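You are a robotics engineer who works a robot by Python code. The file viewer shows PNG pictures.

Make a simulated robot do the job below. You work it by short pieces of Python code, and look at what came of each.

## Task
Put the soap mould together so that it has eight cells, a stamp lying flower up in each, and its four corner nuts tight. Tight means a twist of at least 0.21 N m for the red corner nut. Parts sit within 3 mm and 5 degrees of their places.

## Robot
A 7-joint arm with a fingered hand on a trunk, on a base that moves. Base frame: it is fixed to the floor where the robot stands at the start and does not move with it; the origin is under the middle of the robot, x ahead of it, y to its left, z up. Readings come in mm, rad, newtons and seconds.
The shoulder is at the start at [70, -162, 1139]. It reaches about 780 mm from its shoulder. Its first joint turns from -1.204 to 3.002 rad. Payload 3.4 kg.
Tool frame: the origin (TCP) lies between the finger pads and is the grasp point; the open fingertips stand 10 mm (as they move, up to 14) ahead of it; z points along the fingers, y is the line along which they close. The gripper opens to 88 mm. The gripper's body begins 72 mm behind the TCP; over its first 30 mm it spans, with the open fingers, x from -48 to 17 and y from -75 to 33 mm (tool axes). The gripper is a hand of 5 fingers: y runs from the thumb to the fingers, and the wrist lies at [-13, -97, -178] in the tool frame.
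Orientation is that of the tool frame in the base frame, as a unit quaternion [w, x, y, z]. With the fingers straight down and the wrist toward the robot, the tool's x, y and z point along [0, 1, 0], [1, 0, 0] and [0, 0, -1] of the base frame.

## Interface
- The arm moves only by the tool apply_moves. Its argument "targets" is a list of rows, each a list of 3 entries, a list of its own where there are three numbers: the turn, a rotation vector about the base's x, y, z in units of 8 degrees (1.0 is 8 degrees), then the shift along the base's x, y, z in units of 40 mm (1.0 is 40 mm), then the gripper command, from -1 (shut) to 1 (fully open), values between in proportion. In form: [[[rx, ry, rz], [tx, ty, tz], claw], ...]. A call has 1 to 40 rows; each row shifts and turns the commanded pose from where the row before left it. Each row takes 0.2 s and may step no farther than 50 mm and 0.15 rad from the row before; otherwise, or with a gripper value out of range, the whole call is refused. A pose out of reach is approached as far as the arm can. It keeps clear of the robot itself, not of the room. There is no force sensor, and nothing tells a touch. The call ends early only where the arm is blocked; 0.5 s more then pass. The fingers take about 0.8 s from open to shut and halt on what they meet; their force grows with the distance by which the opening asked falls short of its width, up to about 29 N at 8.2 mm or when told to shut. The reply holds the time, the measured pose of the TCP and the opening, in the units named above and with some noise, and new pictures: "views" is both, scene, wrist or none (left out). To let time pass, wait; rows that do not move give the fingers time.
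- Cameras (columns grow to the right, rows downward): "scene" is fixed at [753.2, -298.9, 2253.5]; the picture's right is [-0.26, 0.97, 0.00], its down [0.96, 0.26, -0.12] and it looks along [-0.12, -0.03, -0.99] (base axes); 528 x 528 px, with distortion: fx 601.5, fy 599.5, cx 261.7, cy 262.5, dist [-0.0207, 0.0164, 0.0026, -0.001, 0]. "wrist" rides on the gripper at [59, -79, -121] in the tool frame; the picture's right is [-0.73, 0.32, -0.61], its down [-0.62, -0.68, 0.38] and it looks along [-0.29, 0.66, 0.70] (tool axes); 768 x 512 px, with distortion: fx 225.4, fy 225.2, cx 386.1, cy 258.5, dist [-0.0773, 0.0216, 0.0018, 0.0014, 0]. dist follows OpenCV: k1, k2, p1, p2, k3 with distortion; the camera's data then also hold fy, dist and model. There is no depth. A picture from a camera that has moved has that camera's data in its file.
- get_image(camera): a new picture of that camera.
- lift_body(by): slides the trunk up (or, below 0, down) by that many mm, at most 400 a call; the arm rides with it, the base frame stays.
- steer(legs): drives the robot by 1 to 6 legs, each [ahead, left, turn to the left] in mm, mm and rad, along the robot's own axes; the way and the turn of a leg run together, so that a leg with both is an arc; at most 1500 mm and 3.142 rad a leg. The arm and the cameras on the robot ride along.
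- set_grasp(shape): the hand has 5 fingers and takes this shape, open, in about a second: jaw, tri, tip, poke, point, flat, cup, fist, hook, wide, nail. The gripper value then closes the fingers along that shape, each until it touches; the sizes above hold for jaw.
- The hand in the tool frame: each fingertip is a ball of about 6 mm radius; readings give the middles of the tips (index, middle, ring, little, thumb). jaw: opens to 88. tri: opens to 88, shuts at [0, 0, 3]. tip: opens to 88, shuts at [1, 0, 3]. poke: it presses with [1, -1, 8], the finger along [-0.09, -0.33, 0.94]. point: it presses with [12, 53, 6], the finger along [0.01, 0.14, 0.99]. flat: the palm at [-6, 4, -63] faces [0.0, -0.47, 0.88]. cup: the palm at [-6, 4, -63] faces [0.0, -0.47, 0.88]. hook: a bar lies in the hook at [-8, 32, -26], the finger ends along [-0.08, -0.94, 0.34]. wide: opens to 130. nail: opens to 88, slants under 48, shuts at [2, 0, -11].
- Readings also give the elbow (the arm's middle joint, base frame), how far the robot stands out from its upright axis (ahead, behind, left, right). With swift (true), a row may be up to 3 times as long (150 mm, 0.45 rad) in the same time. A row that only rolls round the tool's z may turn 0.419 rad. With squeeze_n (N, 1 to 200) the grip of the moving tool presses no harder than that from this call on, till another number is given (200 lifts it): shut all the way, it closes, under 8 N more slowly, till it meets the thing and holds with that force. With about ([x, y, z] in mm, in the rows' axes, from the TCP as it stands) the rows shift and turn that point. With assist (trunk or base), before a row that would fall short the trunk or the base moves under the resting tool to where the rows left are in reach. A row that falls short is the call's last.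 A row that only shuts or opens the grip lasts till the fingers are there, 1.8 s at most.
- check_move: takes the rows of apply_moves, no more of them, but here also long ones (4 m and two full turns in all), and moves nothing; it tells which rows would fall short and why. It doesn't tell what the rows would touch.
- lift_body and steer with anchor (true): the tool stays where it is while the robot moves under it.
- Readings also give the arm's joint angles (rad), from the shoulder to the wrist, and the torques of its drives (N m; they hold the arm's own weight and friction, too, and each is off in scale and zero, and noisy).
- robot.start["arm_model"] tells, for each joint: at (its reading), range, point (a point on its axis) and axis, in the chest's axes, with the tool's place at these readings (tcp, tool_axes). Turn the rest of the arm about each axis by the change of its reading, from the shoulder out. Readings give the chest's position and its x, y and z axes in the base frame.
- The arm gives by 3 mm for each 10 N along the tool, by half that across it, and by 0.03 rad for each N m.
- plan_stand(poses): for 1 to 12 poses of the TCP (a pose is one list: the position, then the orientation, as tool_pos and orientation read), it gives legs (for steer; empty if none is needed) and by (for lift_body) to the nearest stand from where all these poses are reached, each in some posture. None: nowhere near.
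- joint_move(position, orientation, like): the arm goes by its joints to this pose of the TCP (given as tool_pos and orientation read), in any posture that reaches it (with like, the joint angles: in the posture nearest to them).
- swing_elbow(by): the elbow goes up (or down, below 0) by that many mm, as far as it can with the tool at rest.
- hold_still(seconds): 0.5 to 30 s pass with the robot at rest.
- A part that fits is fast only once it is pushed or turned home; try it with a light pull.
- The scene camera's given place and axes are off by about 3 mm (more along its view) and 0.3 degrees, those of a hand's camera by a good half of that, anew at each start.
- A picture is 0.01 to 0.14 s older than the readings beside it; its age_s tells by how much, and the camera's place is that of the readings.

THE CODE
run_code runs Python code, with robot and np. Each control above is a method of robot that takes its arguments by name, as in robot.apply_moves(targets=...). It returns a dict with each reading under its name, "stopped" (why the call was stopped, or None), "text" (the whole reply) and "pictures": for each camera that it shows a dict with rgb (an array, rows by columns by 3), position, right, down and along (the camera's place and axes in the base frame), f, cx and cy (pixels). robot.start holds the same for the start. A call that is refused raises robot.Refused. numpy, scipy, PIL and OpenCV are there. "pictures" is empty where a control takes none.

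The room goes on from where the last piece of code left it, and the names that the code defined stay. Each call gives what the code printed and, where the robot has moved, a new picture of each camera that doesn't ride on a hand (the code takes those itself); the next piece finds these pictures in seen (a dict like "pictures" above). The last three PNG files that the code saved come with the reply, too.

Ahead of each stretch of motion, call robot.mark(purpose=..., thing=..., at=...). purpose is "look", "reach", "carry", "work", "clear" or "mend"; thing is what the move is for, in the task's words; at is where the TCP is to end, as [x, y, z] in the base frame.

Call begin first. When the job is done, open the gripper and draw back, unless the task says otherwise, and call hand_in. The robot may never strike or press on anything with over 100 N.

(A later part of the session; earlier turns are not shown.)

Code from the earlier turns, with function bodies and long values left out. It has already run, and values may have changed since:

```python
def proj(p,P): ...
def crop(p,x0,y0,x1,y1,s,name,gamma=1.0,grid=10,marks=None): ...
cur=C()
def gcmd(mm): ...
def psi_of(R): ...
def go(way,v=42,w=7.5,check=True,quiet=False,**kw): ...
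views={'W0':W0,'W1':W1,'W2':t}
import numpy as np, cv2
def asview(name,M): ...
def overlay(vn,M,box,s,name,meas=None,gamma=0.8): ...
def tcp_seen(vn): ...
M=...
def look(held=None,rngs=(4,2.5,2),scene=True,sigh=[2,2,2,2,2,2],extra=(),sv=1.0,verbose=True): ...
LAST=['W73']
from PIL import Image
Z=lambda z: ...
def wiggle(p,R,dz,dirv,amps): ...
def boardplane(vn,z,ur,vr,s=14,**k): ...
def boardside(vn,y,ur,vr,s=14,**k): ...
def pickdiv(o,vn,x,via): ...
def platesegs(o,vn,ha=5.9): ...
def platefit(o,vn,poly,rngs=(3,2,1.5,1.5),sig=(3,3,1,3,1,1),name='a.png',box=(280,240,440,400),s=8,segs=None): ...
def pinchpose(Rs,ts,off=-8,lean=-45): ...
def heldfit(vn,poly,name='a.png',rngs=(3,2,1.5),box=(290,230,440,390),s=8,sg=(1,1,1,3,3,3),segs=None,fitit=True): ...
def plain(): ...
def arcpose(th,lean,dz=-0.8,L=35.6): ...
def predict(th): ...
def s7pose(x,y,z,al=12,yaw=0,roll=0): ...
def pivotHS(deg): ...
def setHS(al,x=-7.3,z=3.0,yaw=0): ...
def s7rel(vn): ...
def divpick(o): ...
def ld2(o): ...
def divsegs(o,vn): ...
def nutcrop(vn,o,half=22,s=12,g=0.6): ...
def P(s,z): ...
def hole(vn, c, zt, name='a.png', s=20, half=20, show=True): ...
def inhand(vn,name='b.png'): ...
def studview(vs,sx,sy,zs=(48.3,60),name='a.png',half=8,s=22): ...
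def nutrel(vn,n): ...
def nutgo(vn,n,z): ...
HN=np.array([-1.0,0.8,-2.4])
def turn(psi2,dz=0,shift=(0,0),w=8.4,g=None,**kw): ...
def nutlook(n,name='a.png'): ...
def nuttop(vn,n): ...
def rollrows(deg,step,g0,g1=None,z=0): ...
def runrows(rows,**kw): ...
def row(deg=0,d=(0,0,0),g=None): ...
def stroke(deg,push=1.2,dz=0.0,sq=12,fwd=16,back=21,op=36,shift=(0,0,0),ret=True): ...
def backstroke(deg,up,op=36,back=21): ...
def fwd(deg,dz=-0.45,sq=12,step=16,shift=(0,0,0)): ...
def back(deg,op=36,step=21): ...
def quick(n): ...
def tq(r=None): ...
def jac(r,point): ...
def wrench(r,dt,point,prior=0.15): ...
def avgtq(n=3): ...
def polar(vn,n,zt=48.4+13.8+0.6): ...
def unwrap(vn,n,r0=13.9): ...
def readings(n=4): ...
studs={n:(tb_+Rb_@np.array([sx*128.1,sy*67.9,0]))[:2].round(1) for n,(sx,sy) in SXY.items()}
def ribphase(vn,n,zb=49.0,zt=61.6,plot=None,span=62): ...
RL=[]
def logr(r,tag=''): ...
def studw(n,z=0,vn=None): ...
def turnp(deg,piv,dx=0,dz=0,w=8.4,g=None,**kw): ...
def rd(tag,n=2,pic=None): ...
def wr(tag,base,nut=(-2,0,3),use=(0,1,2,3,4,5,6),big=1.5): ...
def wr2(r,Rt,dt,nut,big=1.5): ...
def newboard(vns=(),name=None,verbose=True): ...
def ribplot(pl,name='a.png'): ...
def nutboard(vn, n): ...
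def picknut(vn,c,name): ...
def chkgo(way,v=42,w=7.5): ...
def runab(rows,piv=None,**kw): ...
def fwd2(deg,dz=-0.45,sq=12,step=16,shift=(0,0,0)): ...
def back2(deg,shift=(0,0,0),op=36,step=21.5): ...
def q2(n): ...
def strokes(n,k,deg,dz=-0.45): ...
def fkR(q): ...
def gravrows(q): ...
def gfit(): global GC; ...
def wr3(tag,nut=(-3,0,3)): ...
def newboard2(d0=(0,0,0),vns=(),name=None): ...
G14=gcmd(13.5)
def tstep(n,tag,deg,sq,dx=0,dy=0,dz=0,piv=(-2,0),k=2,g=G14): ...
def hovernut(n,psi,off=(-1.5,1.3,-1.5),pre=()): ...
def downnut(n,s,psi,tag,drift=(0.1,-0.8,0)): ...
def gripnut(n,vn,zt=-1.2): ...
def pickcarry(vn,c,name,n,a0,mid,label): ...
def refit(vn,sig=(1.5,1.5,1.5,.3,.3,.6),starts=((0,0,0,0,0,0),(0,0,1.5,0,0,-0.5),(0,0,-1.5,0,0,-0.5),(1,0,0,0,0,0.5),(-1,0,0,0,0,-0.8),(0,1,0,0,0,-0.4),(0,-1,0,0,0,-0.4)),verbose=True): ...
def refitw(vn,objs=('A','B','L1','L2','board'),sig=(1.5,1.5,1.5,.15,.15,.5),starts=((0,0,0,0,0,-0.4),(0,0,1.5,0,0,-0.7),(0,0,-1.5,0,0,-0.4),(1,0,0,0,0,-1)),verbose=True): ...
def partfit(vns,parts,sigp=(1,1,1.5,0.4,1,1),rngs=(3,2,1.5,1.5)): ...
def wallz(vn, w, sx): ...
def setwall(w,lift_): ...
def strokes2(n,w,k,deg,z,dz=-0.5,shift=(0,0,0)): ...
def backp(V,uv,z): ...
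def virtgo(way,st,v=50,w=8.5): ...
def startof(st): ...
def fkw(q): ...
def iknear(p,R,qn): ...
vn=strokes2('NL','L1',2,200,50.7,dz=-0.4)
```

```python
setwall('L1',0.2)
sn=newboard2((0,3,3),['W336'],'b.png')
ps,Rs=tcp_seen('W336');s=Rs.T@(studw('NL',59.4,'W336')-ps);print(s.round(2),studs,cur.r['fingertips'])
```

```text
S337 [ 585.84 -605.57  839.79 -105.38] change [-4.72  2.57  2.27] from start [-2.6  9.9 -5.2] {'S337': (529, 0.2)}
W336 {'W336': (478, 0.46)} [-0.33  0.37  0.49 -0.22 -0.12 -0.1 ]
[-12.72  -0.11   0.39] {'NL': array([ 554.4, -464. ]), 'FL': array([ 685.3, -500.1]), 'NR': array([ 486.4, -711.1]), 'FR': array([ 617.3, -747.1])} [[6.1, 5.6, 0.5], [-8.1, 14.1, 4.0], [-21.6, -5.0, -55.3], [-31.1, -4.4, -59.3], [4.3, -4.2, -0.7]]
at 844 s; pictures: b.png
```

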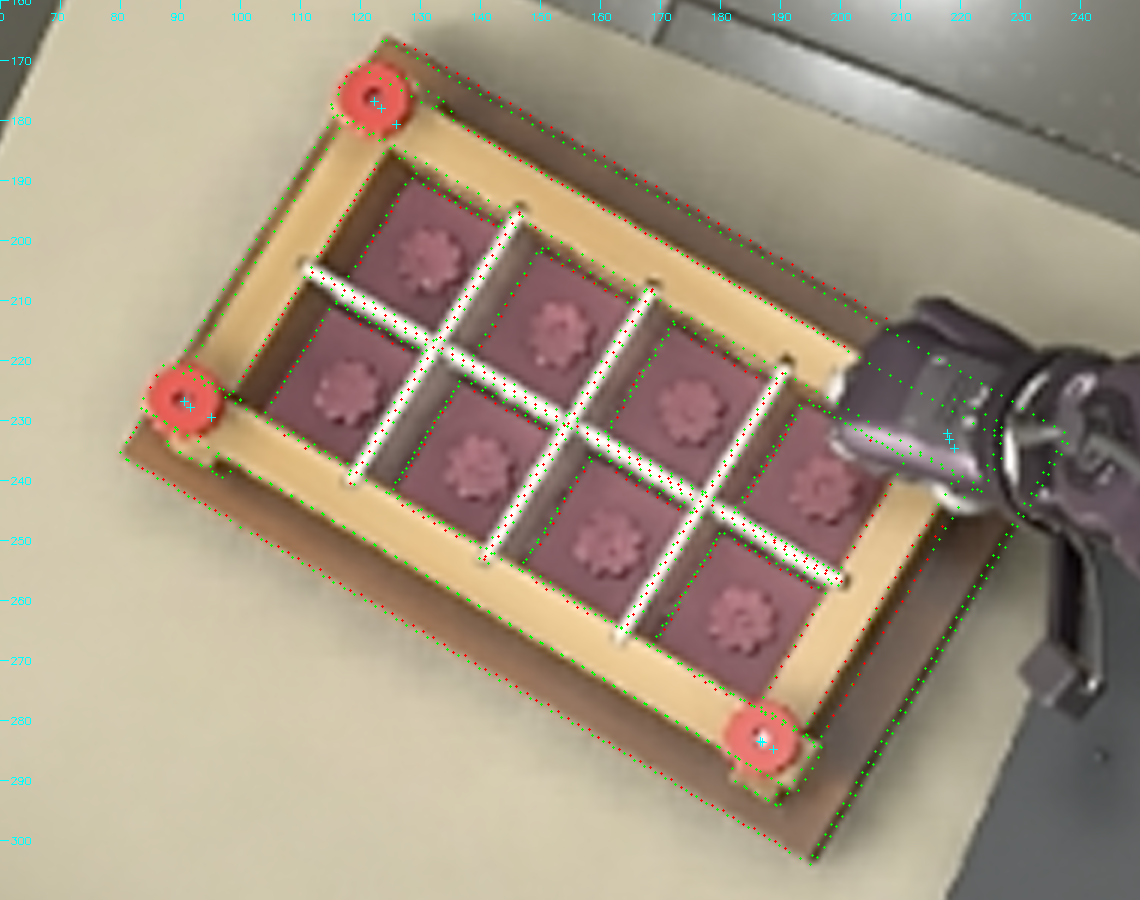

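```python
sh=cur.R@np.array([-9.3,0,0])
robot.mark(purpose='mend',thing='red corner nut (near left): regrip',at=[float(x) for x in cur.p+sh])
g=gcmd(42)
r=runab([row(0,(0,0,0),g),row(8,sh,g)]+rollrows(126,21,g)+[row(16,(0,0,0),gcmd(35))],squeeze_n=18)
LAST[0]=None;vn=plain();sn=newboard2((0,0,0),[vn]);LAST[0]=vn
ps,Rs=tcp_seen(vn);s=Rs.T@(studw('NL',59.4,vn)-ps);print(s.round(2),psi_of(cur.R),ribphase(vn,'NL'),nuttop(vn,'NL'),inhand(vn,None).round(2))
RL.append(('NLo',cur.r,cur.p.copy(),cur.R.copy()));wr3('NLo')
crop(views[vn],300,240,440,370,6,'b.png',0.8)
```

```text
t 847.1 pos [553.5, -461.1, 898.5] d [2.4 2.2 0.6] psi 50.1 dR [-0.  -0.1  0.1] gap 34.7 stopped None
   q [-0.148, 2.011, -1.995, 1.833, 1.281, 1.216, 0.093] tq [-2.69, 12.64, -2.63, -1.94, 0.13, 0.51, 0.05]
S339 [ 585.85 -605.57  839.79 -105.4 ] change [ 0.01 -0.   -0.02] from start [-2.6  9.9 -5.3] {'S339': (467, 0.22)}
W338 {'W338': (353, 0.5)} [ 0.13 -1.66 -0.71 -0.13 -0.28 -0.15]
[-1.69 -2.06 -0.27] 50.00000000000001 [(np.float64(13.9), np.float64(0.15), np.float64(0.06), np.float64(12.0)), (np.float64(26.1), np.float64(0.22), np.float64(0.05), np.float64(13.9))] (np.float64(48.74), -0.85) [-1.81 -0.53 -1.89]
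NLo Fx,Fy,T [[0.04, -0.4, 0.04]] mean T 0.040
at 847 s; pictures: scene, b.png
```

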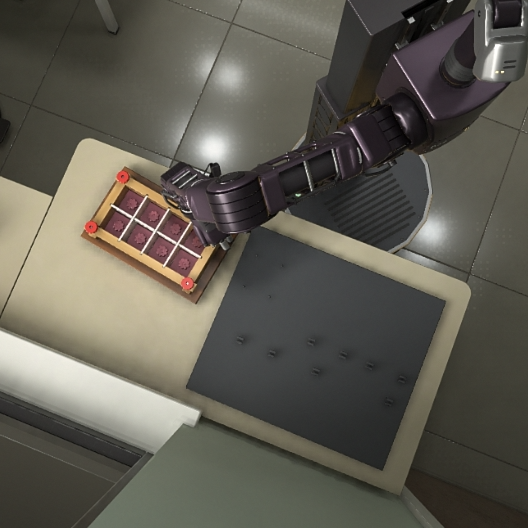

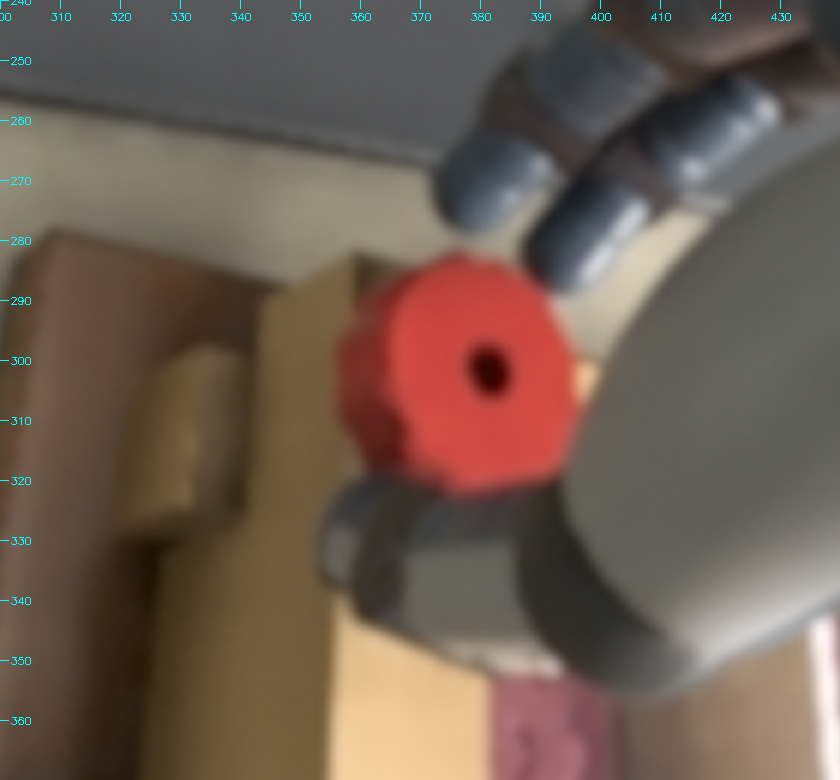

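```python
for v in ('W338',): M['v_'+v][:]=0
partfit(['W338','W336','S339'],['L1','A','LD','D3','D2'],sigp=(0.7,0.7,1.5,0.3,0.7,0.7))
wallz('W338','L1',-1);print(nuttop('W338','NL'))
overlay('W338',M,(280,230,460,410),6,'a.png',0.8)
ims=[]
for v in ('W215','W226','W262','W301','W308','W335','W338'):
    V=views[v];ps,Rs=tcp_seen(v);c=hole(v,ps+Rs@HN,(ps+Rs@HN)[2],name=None);u=proj(asview(v,M),c[None])[0].round().astype(int)
    im=V['rgb'][u[1]-9:u[1]+10,u[0]-9:u[0]+10].astype(np.float32);im=cv2.resize((255*(np.clip(im,0,255)/255)**0.45).astype(np.uint8),None,fx=11,fy=11,interpolation=cv2.INTER_CUBIC);cv2.putText(im,v,(4,16),0,0.6,(0,255,255),2);ims.append(im)
Image.fromarray(np.hstack(ims)).save('b.png')
```

```text
{'W338': (352, 0.22), 'W336': (472, 0.29), 'S339': (429, 0.2)}
   b_L1 [  0.32 -67.7    1.72 179.8    0.09  -0.04] [ 0.29  0.5   0.62 -0.08 -0.16  0.  ] [0.27 0.18 0.33 0.1  0.22 0.2 ]
   b_A [-128.62   -0.2     1.19   90.35    0.58   -0.4 ] [-0.12  0.   -0.39  0.08  0.26 -0.55] [0.17 0.69 0.39 0.2  0.17 0.37]
   b_LD [-0.09  0.23  4.07 -0.08 -0.11  0.34] [ 0.11  0.13 -0.03 -0.16 -0.01  0.24] [0.51 0.43 0.27 0.08 0.55 0.42]
   b_D3 [-60.41  -0.32   3.87  89.72   1.02  -0.48] [ 0.53 -0.58  0.23 -0.1   0.4  -0.21] [0.45 0.49 0.56 0.15 0.56 0.44]
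   b_D2 [-0.78 -0.47  4.48 90.07  1.21 -0.25] [-0.01 -0.72  0.36  0.01 -0.1  -0.45] [0.45 0.49 0.28 0.2  0.55 0.31]
   v_W338 [ 1.3  -2.46 -0.37 -0.08 -0.05 -0.43]  [0.29 0.21 0.36 0.11 0.12 0.1 ]
   v_W336 [-0.18  0.48  0.44 -0.27 -0.11 -0.21]  [0.17 0.11 0.22 0.07 0.09 0.06]
      wall L1 [(-128, np.float64(1.54)), (128, np.float64(1.31))] (353, 0.22)
(np.float64(49.85), 0.14)
at 847 s; pictures: a.png, b.png
```

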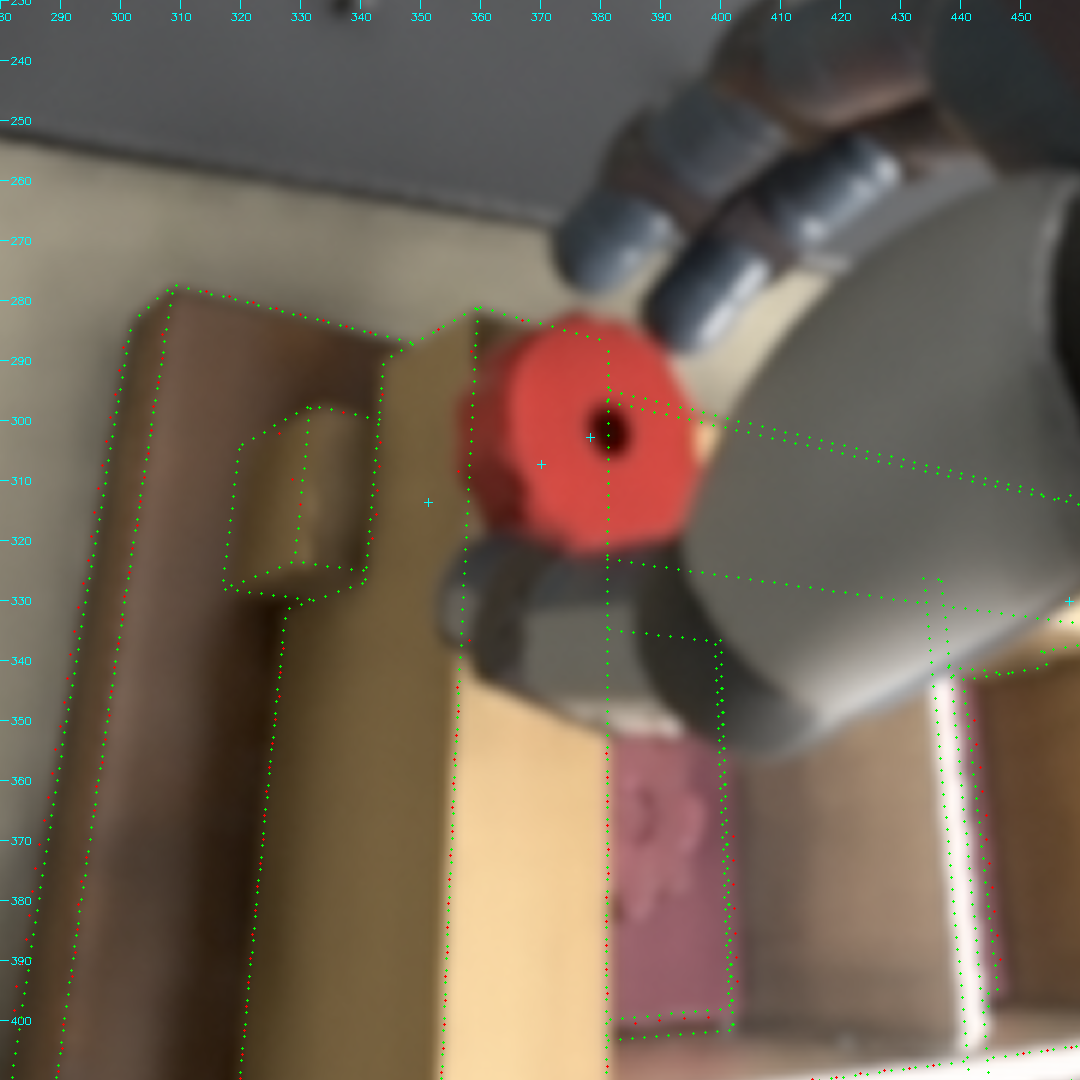

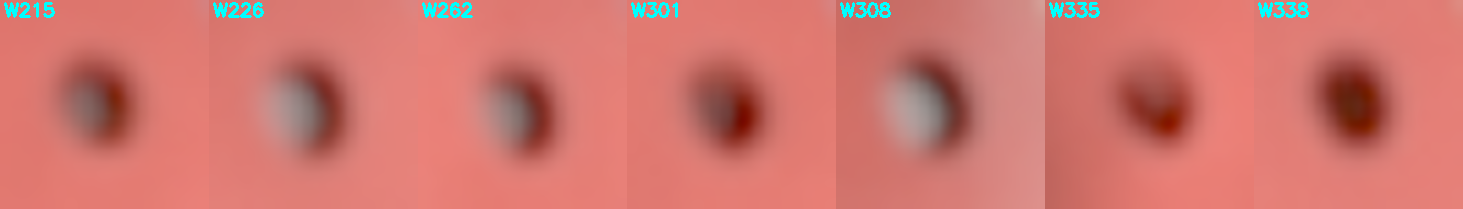

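```python
ps,Rs=tcp_seen('W338');s=Rs.T@(studw('NL',59.4,'W338')-ps);print(s.round(2));LAST[0]='W338'
sh=cur.R@(s-[-0.9,-0.7,-0.8]);print(sh.round(2))
robot.mark(purpose='work',thing='red corner nut (near left): tighten',at=[float(x) for x in cur.p+sh])
r=runrows([row(0,sh,gcmd(35)),row(0,(0,0,0),G14)],squeeze_n=18)
w=tstep('NL','NL14',-14,18,k=1,piv=(-1.2,0))
crop(views[LAST[0]],300,240,440,370,6,'a.png',0.8)
```

```text
[-0.49 -1.99 -0.  ]
[-1.15 -0.72 -0.8 ]
t 848.7 pos [551.7, -462.4, 897.7] d [1.8 1.6 0.6] psi 49.9 dR [-0.  -0.1 -0.1] gap 20.5 stopped None
   q [-0.148, 2.007, -2.0, 1.833, 1.286, 1.22, 0.091] tq [-1.51, 13.06, -2.19, -1.48, 0.01, 0.97, 0.06]
NL14 dpsi 0.10 tq [-1.88, 14.29, -2.26, -2.49, 0.57, 1.0, 0.11] tips [[6.4, 14.8], [-7.5, 15.4], [-3.2, -17.1]]
      W340 stud in tool [-2.06  0.35 -0.61] hole [-3.78  1.99 -1.89] v [ 1.51  0.46  1.67  0.02  0.02 -0.28] dpsi -0.15
   gap [19.5]
NL14 Fx,Fy,T [[-1.35, 2.63, 0.14]] mean T 0.142
at 850 s; pictures: scene, a.png
```

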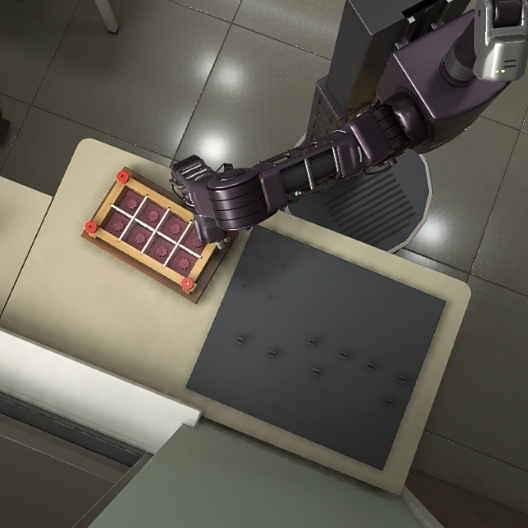

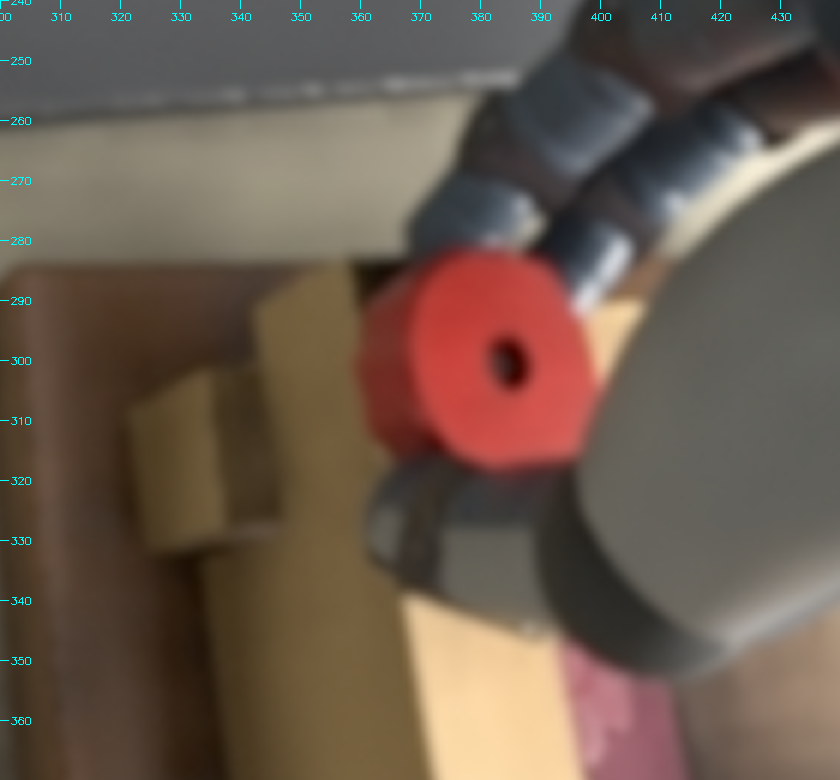

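```python
w=tstep('NL','NL23',-9,21,dx=-0.7,dy=-0.3,k=1,piv=(-1.5,0))
crop(views[LAST[0]],300,240,440,370,6,'a.png',0.8)
```

```text
NL23 dpsi 0.07 tq [-2.17, 14.93, -2.74, -3.07, 1.17, 0.86, 0.14] tips [[8.6, 13.8], [-8.0, 16.5], [-5.9, -16.8]]
      W341 stud in tool [-2.45  0.66 -0.61] hole [-4.3   2.51 -1.89] v [ 1.13  0.91  0.55  0.08  0.03 -0.25] dpsi -0.14
   gap [18.4]
NL23 Fx,Fy,T [[-4.04, 2.5, 0.29]] mean T 0.286
at 851 s; pictures: scene, a.png
```

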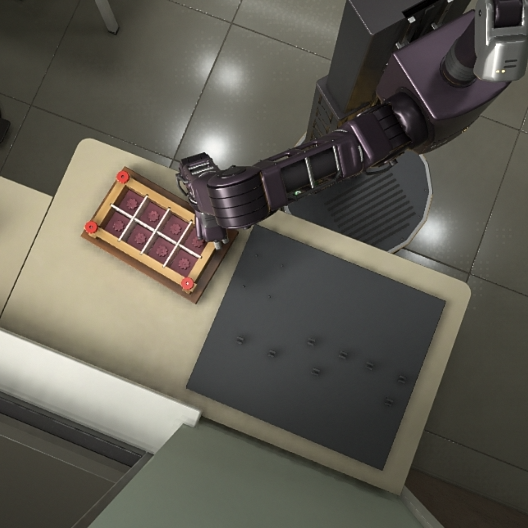

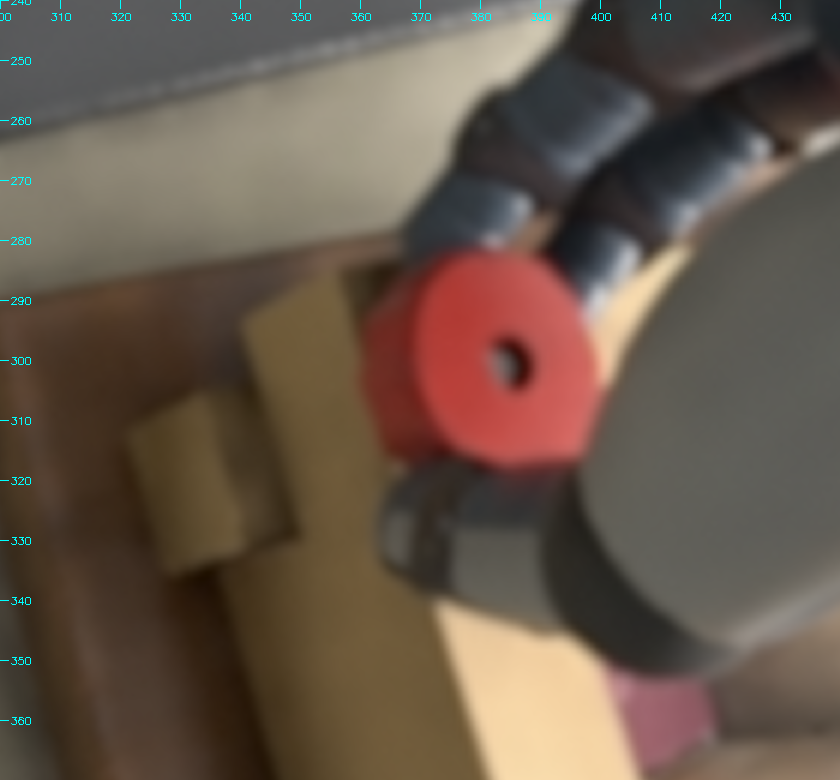

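```python
w=tstep('NL','NL27',-4,21,k=1,piv=(-1.5,0))
crop(views[LAST[0]],300,240,440,370,6,'a.png',0.8)
if w[2]>0.25:
    robot.mark(purpose='clear',thing='red corner nut (near left)',at=[float(cur.p[0]),float(cur.p[1]),930.0])
    r=runrows([row(0,(0,0,0),gcmd(44))],squeeze_n=22);rd('NLo3',1);wr3('NLo3');wr('NL23','NLo3');wr('NL27','NLo3')
```

```text
NL27 dpsi 0.00 tq [-3.18, 15.31, -4.21, -4.81, 1.85, 0.56, -0.11] tips [[6.5, 10.8], [-8.8, 16.2], [6.6, -12.5]]
      W342 stud in tool [-5.34 -0.32 -0.76] hole [-10.68  -6.28  -1.93] v [ 0.91 -0.23  0.61 -0.09 -0.02 -0.13] dpsi 0.02
   gap [18.5]
NL27 Fx,Fy,T [[-8.8, 1.77, 0.17]] mean T 0.168
at 851 s; pictures: scene, a.png
```

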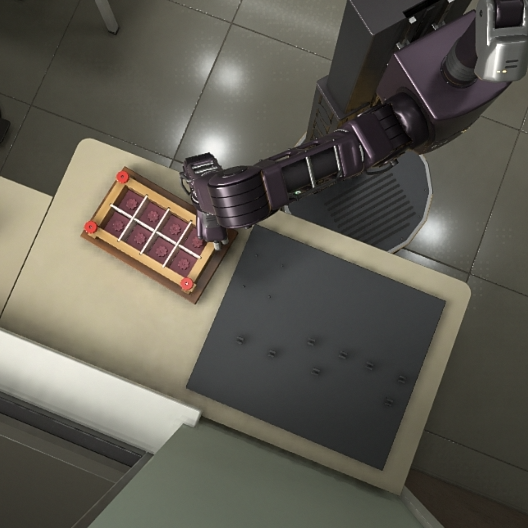

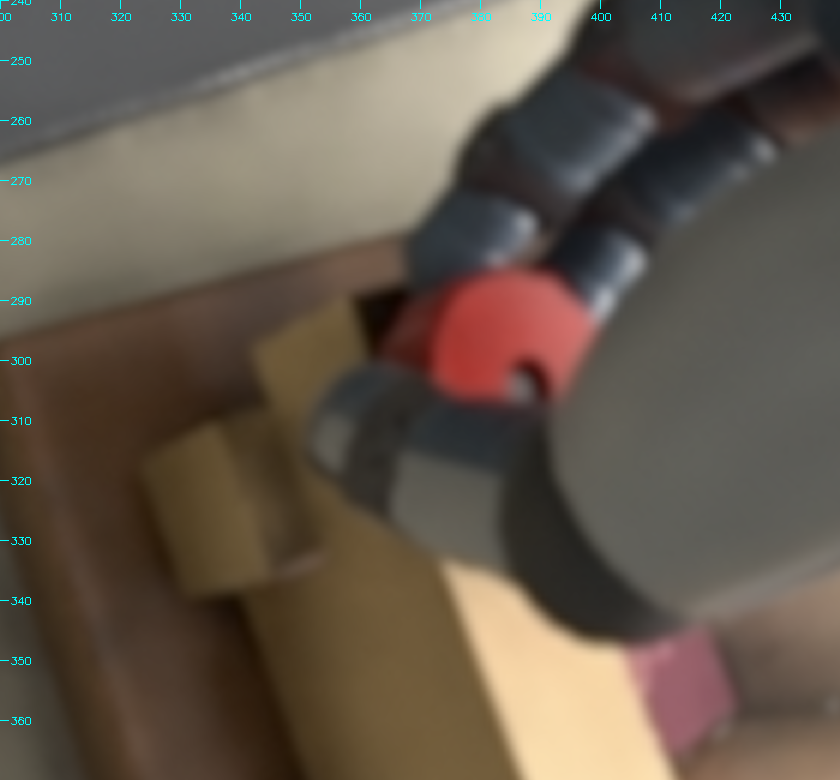

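```python
robot.mark(purpose='clear',thing='red corner nut (near left)',at=[float(cur.p[0]),float(cur.p[1]),925.0])
r=runrows([row(0,(0,0,0),gcmd(46))],squeeze_n=22);rd('NLo3',1);wr3('NLo3');wr('NL23','NLo3')
r=go([(cur.p+Z(24),cur.R,gcmd(46),24)],squeeze_n=22)
sn=newboard2((0,0,0),[],None);LAST[0]=None
vn=look(None,scene=False);print(ribphase(vn,'NL'));crop(views[vn],280,220,460,390,5,'a.png',0.9);VNL=vn
```

```text
t 852.9 pos [552.9, -462.4, 898.1] d [2.4 2.  1. ] psi 22.8 dR [-0.2 -0.  -0.2] gap 46.1 stopped None
   q [-0.103, 2.046, -2.039, 2.019, 1.621, 1.147, 0.182] tq [-2.29, 12.34, -2.73, -1.56, 0.12, 0.57, 0.02]
NLo3 dpsi -0.16 tq [-2.29, 12.34, -2.73, -1.56, 0.12, 0.57, 0.02] tips [[7.3, 29.2], [-7.3, 29.5], [1.0, -29.9]]
NLo3 Fx,Fy,T [[0.16, -0.07, -0.0]] mean T -0.005
NL23 F [-4.3  1.7 -1.7] T 0.286 +- 0.038 res [-0.09 -0.73 -0.04 -0.06  0.    0.01 -0.  ]
t 853.6 pos [553.5, -462.2, 923.7] d [3.  2.2 2.6] psi 22.8 dR [ 0.   0.  -0.2] gap 46.1 stopped None
   q [-0.126, 2.117, -2.044, 2.046, 1.571, 1.161, 0.227] tq [-2.25, 11.97, -3.06, -1.57, 0.13, 0.65, -0.02]
S343 [ 586.38 -606.46  839.79 -105.69] change [ 0.53 -0.89 -0.29] from start [-2.1  9.  -5.5] {'S343': (517, 0.2)}
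W344 {'W344': (361, 0.34)} {'W344': 0} [280]
   v_W344 [ 0.95 -0.46 -0.26 -0.01  0.06 -0.26] [0.25 0.15 0.28 0.07 0.08 0.07]
[(np.float64(18.3), np.float64(0.07), np.float64(0.07), np.float64(12.2)), (np.float64(15.3), np.float64(0.23), np.float64(0.08), np.float64(14.2))]
at 854 s; pictures: scene, a.png
```

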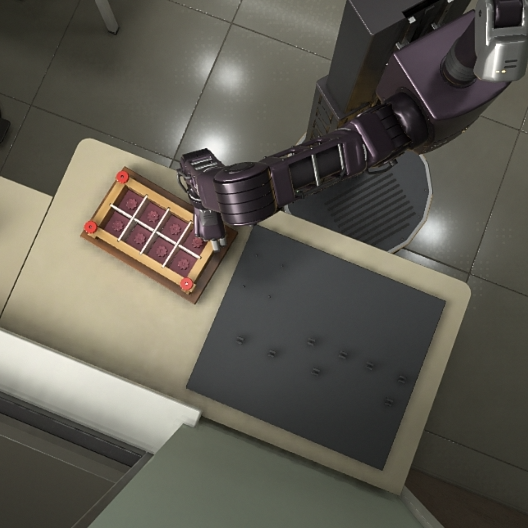

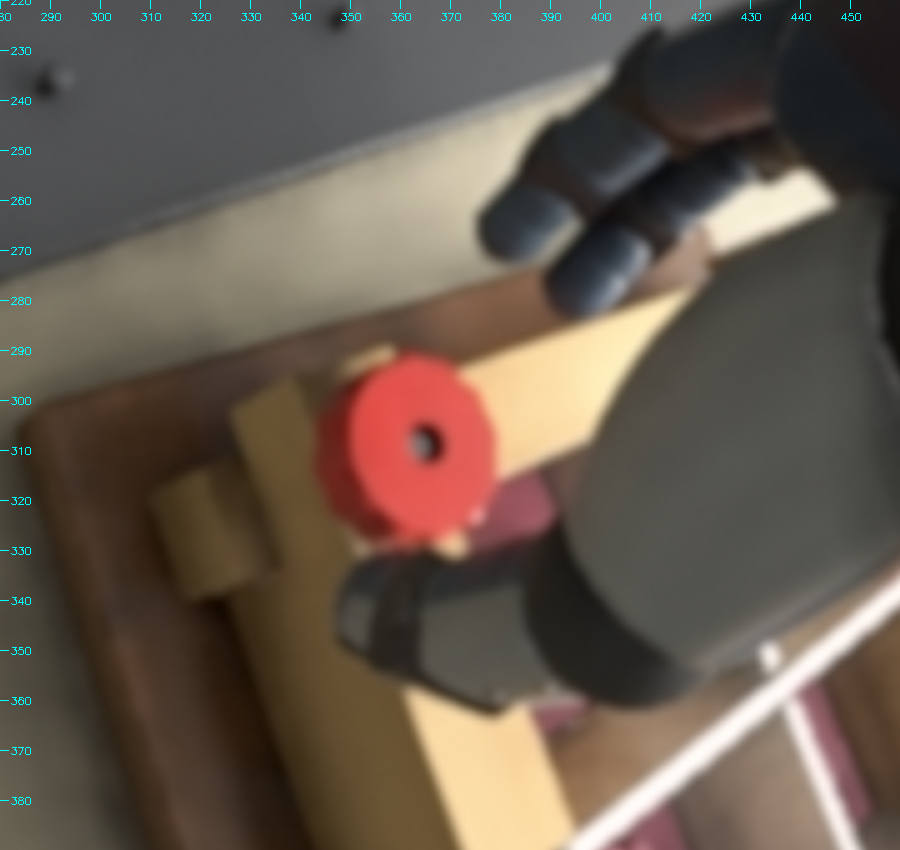

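```python
ok=None
for pe,a in (((640,-260,1030),30),((620,-280,1050),35),((660,-280,1030),40),((600,-320,1060),30)):
    way=[(cur.p+[4,12,45],cur.R,gcmd(60)),(np.array(pe,float),a,1.0)]
    t=chkgo(way);print(pe,t[:100])
    if 'every' in t: ok=(way,pe);break
if ok:
    robot.mark(purpose='clear',thing='soap mould',at=[float(x) for x in ok[1]])
    r=go(ok[0],squeeze_n=200)
    sn=newboard2((0,0,0),[],'b.png');LAST[0]=None
    vn=look(None,scene=False);VF=vn
    Image.fromarray(np.clip(255*(views[vn]['rgb']/255)**0.85,0,255).astype(np.uint8)).resize((1536,1024),Image.BICUBIC).save('a.png')
```

```text
(640, -260, 1030) would fall short: row 6, 7, 8 (row 6: joint 2 at its end (1 is at the shoulder); short by 21.0 mm an
(620, -280, 1050) would fall short: row 6, 7 (row 6: joint 2, 6 at its end (1 is at the shoulder); short by 41.0 mm an
(660, -280, 1030) would fall short: row 6, 7, 8 (row 6: joint 2 at its end (1 is at the shoulder); short by 9.0 mm and
(600, -320, 1060) would fall short: row 6, 7 (row 6: joint 2, 6 at its end (1 is at the shoulder); short by 21.0 mm an
at 854 s; pictures: scene
```

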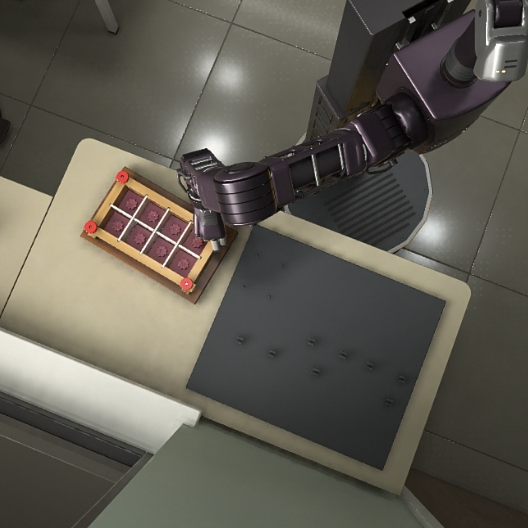

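```python
import inspect
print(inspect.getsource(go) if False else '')
print(cur.p, cur.g)
for way in [
 [((550.5,-464.4,960),23),((700,-330,1000),35)],
 [((550.5,-464.4,960),23),((620,-380,1000),23)],
 [((550.5,-464.4,965),23),((640,-330,1000),35)],
 [((550.5,-464.4,965),23),((720,-300,990),45)],
 [((550.5,-464.4,1000),23)],
 [((550.5,-464.4,1040),23)],
 ]:
    try:
        r=chkgo([(np.array(p,float),a) for p,a in way])
        print(way, '->', r if not isinstance(r,dict) else r.get('text'))
    except Exception as e:
        print(way,'ERR',e)
```

```text
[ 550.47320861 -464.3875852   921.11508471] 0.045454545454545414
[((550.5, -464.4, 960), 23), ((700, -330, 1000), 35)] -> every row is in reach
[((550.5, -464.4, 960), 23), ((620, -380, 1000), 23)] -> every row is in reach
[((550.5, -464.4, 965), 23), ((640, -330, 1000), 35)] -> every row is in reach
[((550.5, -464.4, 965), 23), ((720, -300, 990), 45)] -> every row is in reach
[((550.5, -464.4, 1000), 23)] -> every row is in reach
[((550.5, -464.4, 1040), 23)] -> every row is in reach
at 854 s; pictures: scene
```

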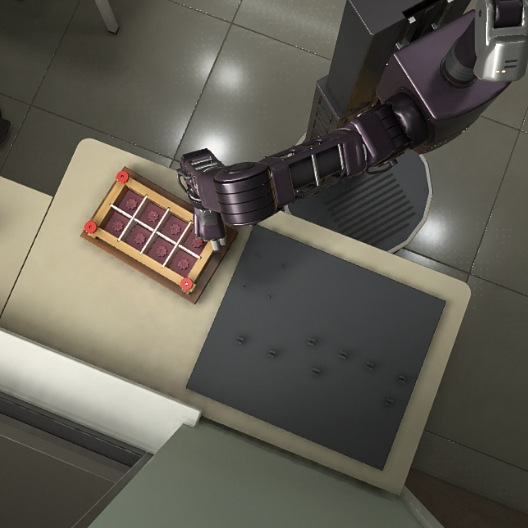

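```python
way=[(np.array((550.5,-464.4,965.)),23,gcmd(60)),(np.array((640.,-330,1000)),35,1.0)]
print(chkgo(way))
robot.mark(purpose='clear',thing='soap mould',at=[640,-330,1000])
r=go(way=way,squeeze_n=200)
print(cur.p,cur.g, cur.r.get('stopped'), cur.r['text'][:600])
```

```text
every row is in reach
t 855.4 pos [644.2, -329.2, 1001.9] d [4.2 0.8 1.9] psi 34.8 dR [-0.   0.2 -0.2] gap 88.0 stopped None
   q [-0.229, 2.562, -1.492, 2.257, 1.491, 0.806, 0.459] tq [1.77, 9.43, -1.35, -2.58, 0.23, 0.62, -0.01]
[ 640. -330. 1000.] 1.0 None time: 855.4
tool_pos: [644.2, -329.2, 1001.9]
orientation: [-0.001, 0.463, 0.886, -0.001]
finger_gap: 88.0
shape: tri
fingertips: [[7.0, 49.3, 2.2], [-6.1, 50.7, 3.4], [-21.4, -6.3, -47.7], [-30.8, -7.4, -51.2], [0.6, -50.4, 0.7]]
joint angles: [-0.229, 2.562, -1.492, 2.257, 1.491, 0.806, 0.459]
joint torques: [1.77, 9.43, -1.35, -2.58, 0.23, 0.62, -0.01]
elbow: [522.5, -288.5, 1418.8]
joints allow a turn about the tool's z of: [0.175, -4.712]
trunk travel left (down, up): [-668.0, 272.0]
robot x, y, heading: [182.5, -126.2, 0.779]
stands out: [261.0, 261.0, 261.0, 522.0]
chest position: [183.
at 855 s; pictures: scene
```

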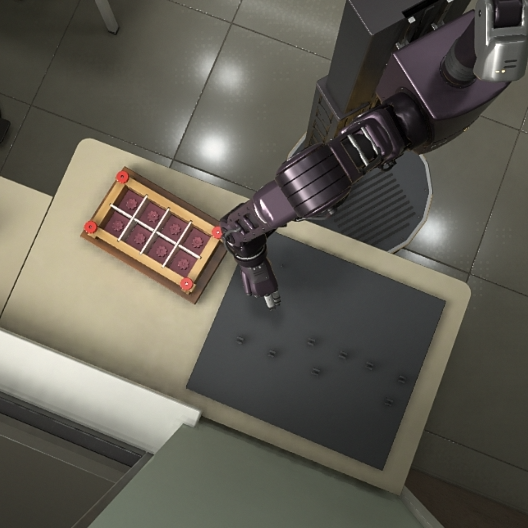

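```python
from PIL import Image
ims=[robot.get_image(camera='scene')['pictures']['scene']['rgb'].astype(float) for _ in range(8)]
m=np.mean(ims,0).astype(np.uint8)
Image.fromarray(m[155:315,70:250]).resize((1080,960),Image.LANCZOS).save('final_scene.png')
w=robot.get_image(camera='wrist')['pictures']['wrist']['rgb']
Image.fromarray(w).save('final_wrist.png')
```

```text
at 855 s; pictures: final_scene.png, final_wrist.png
```

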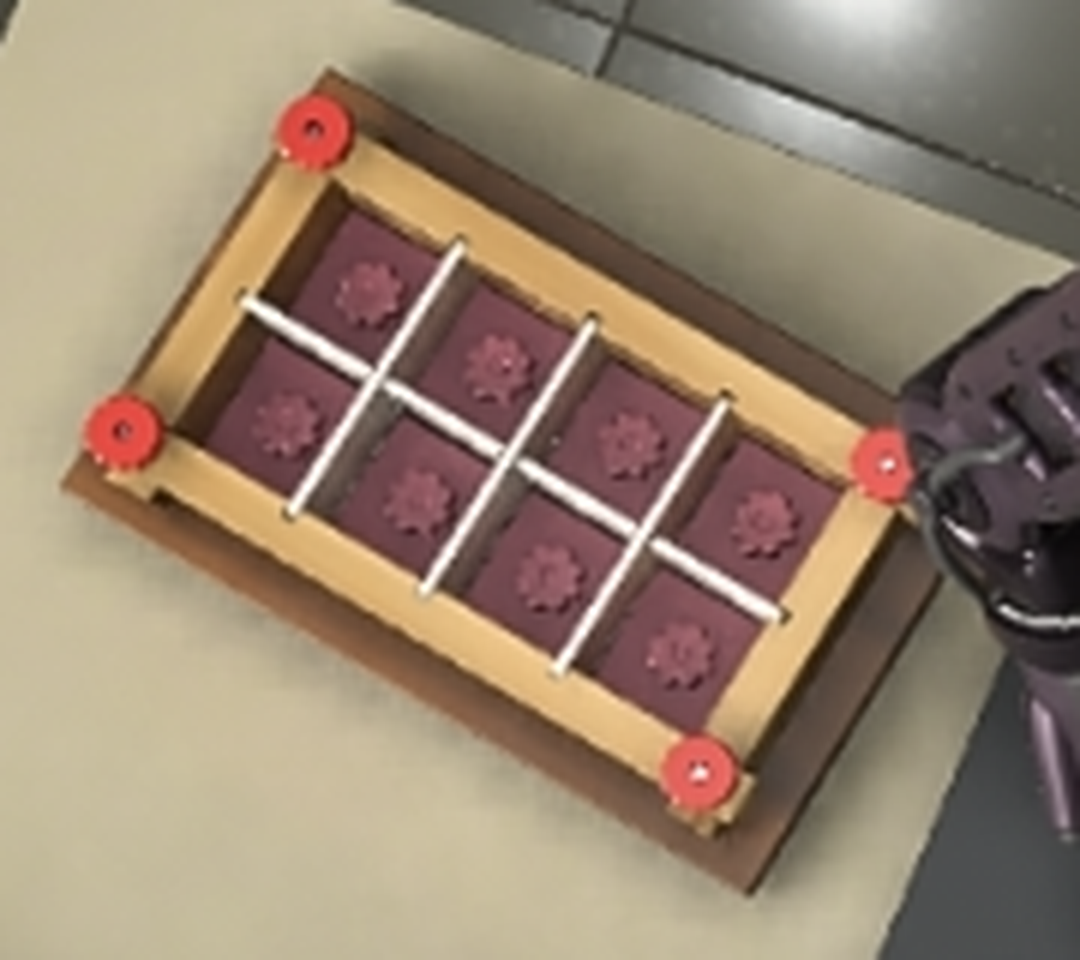

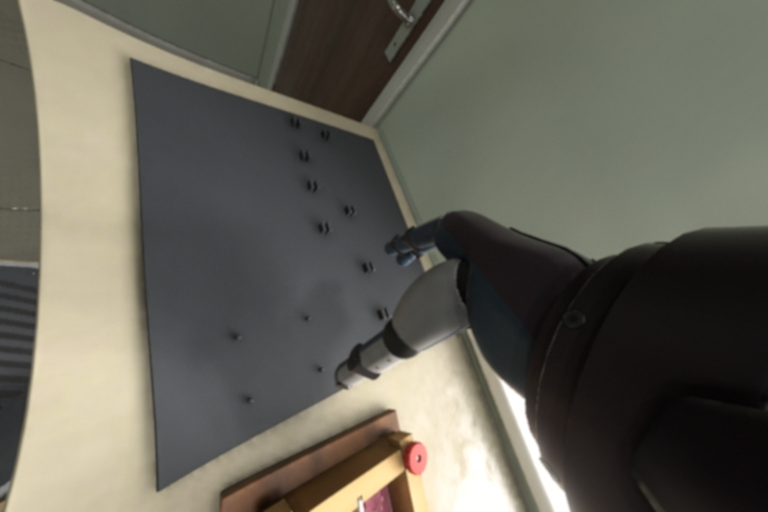

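Request:
hand_in()

```text
Handed in.
```

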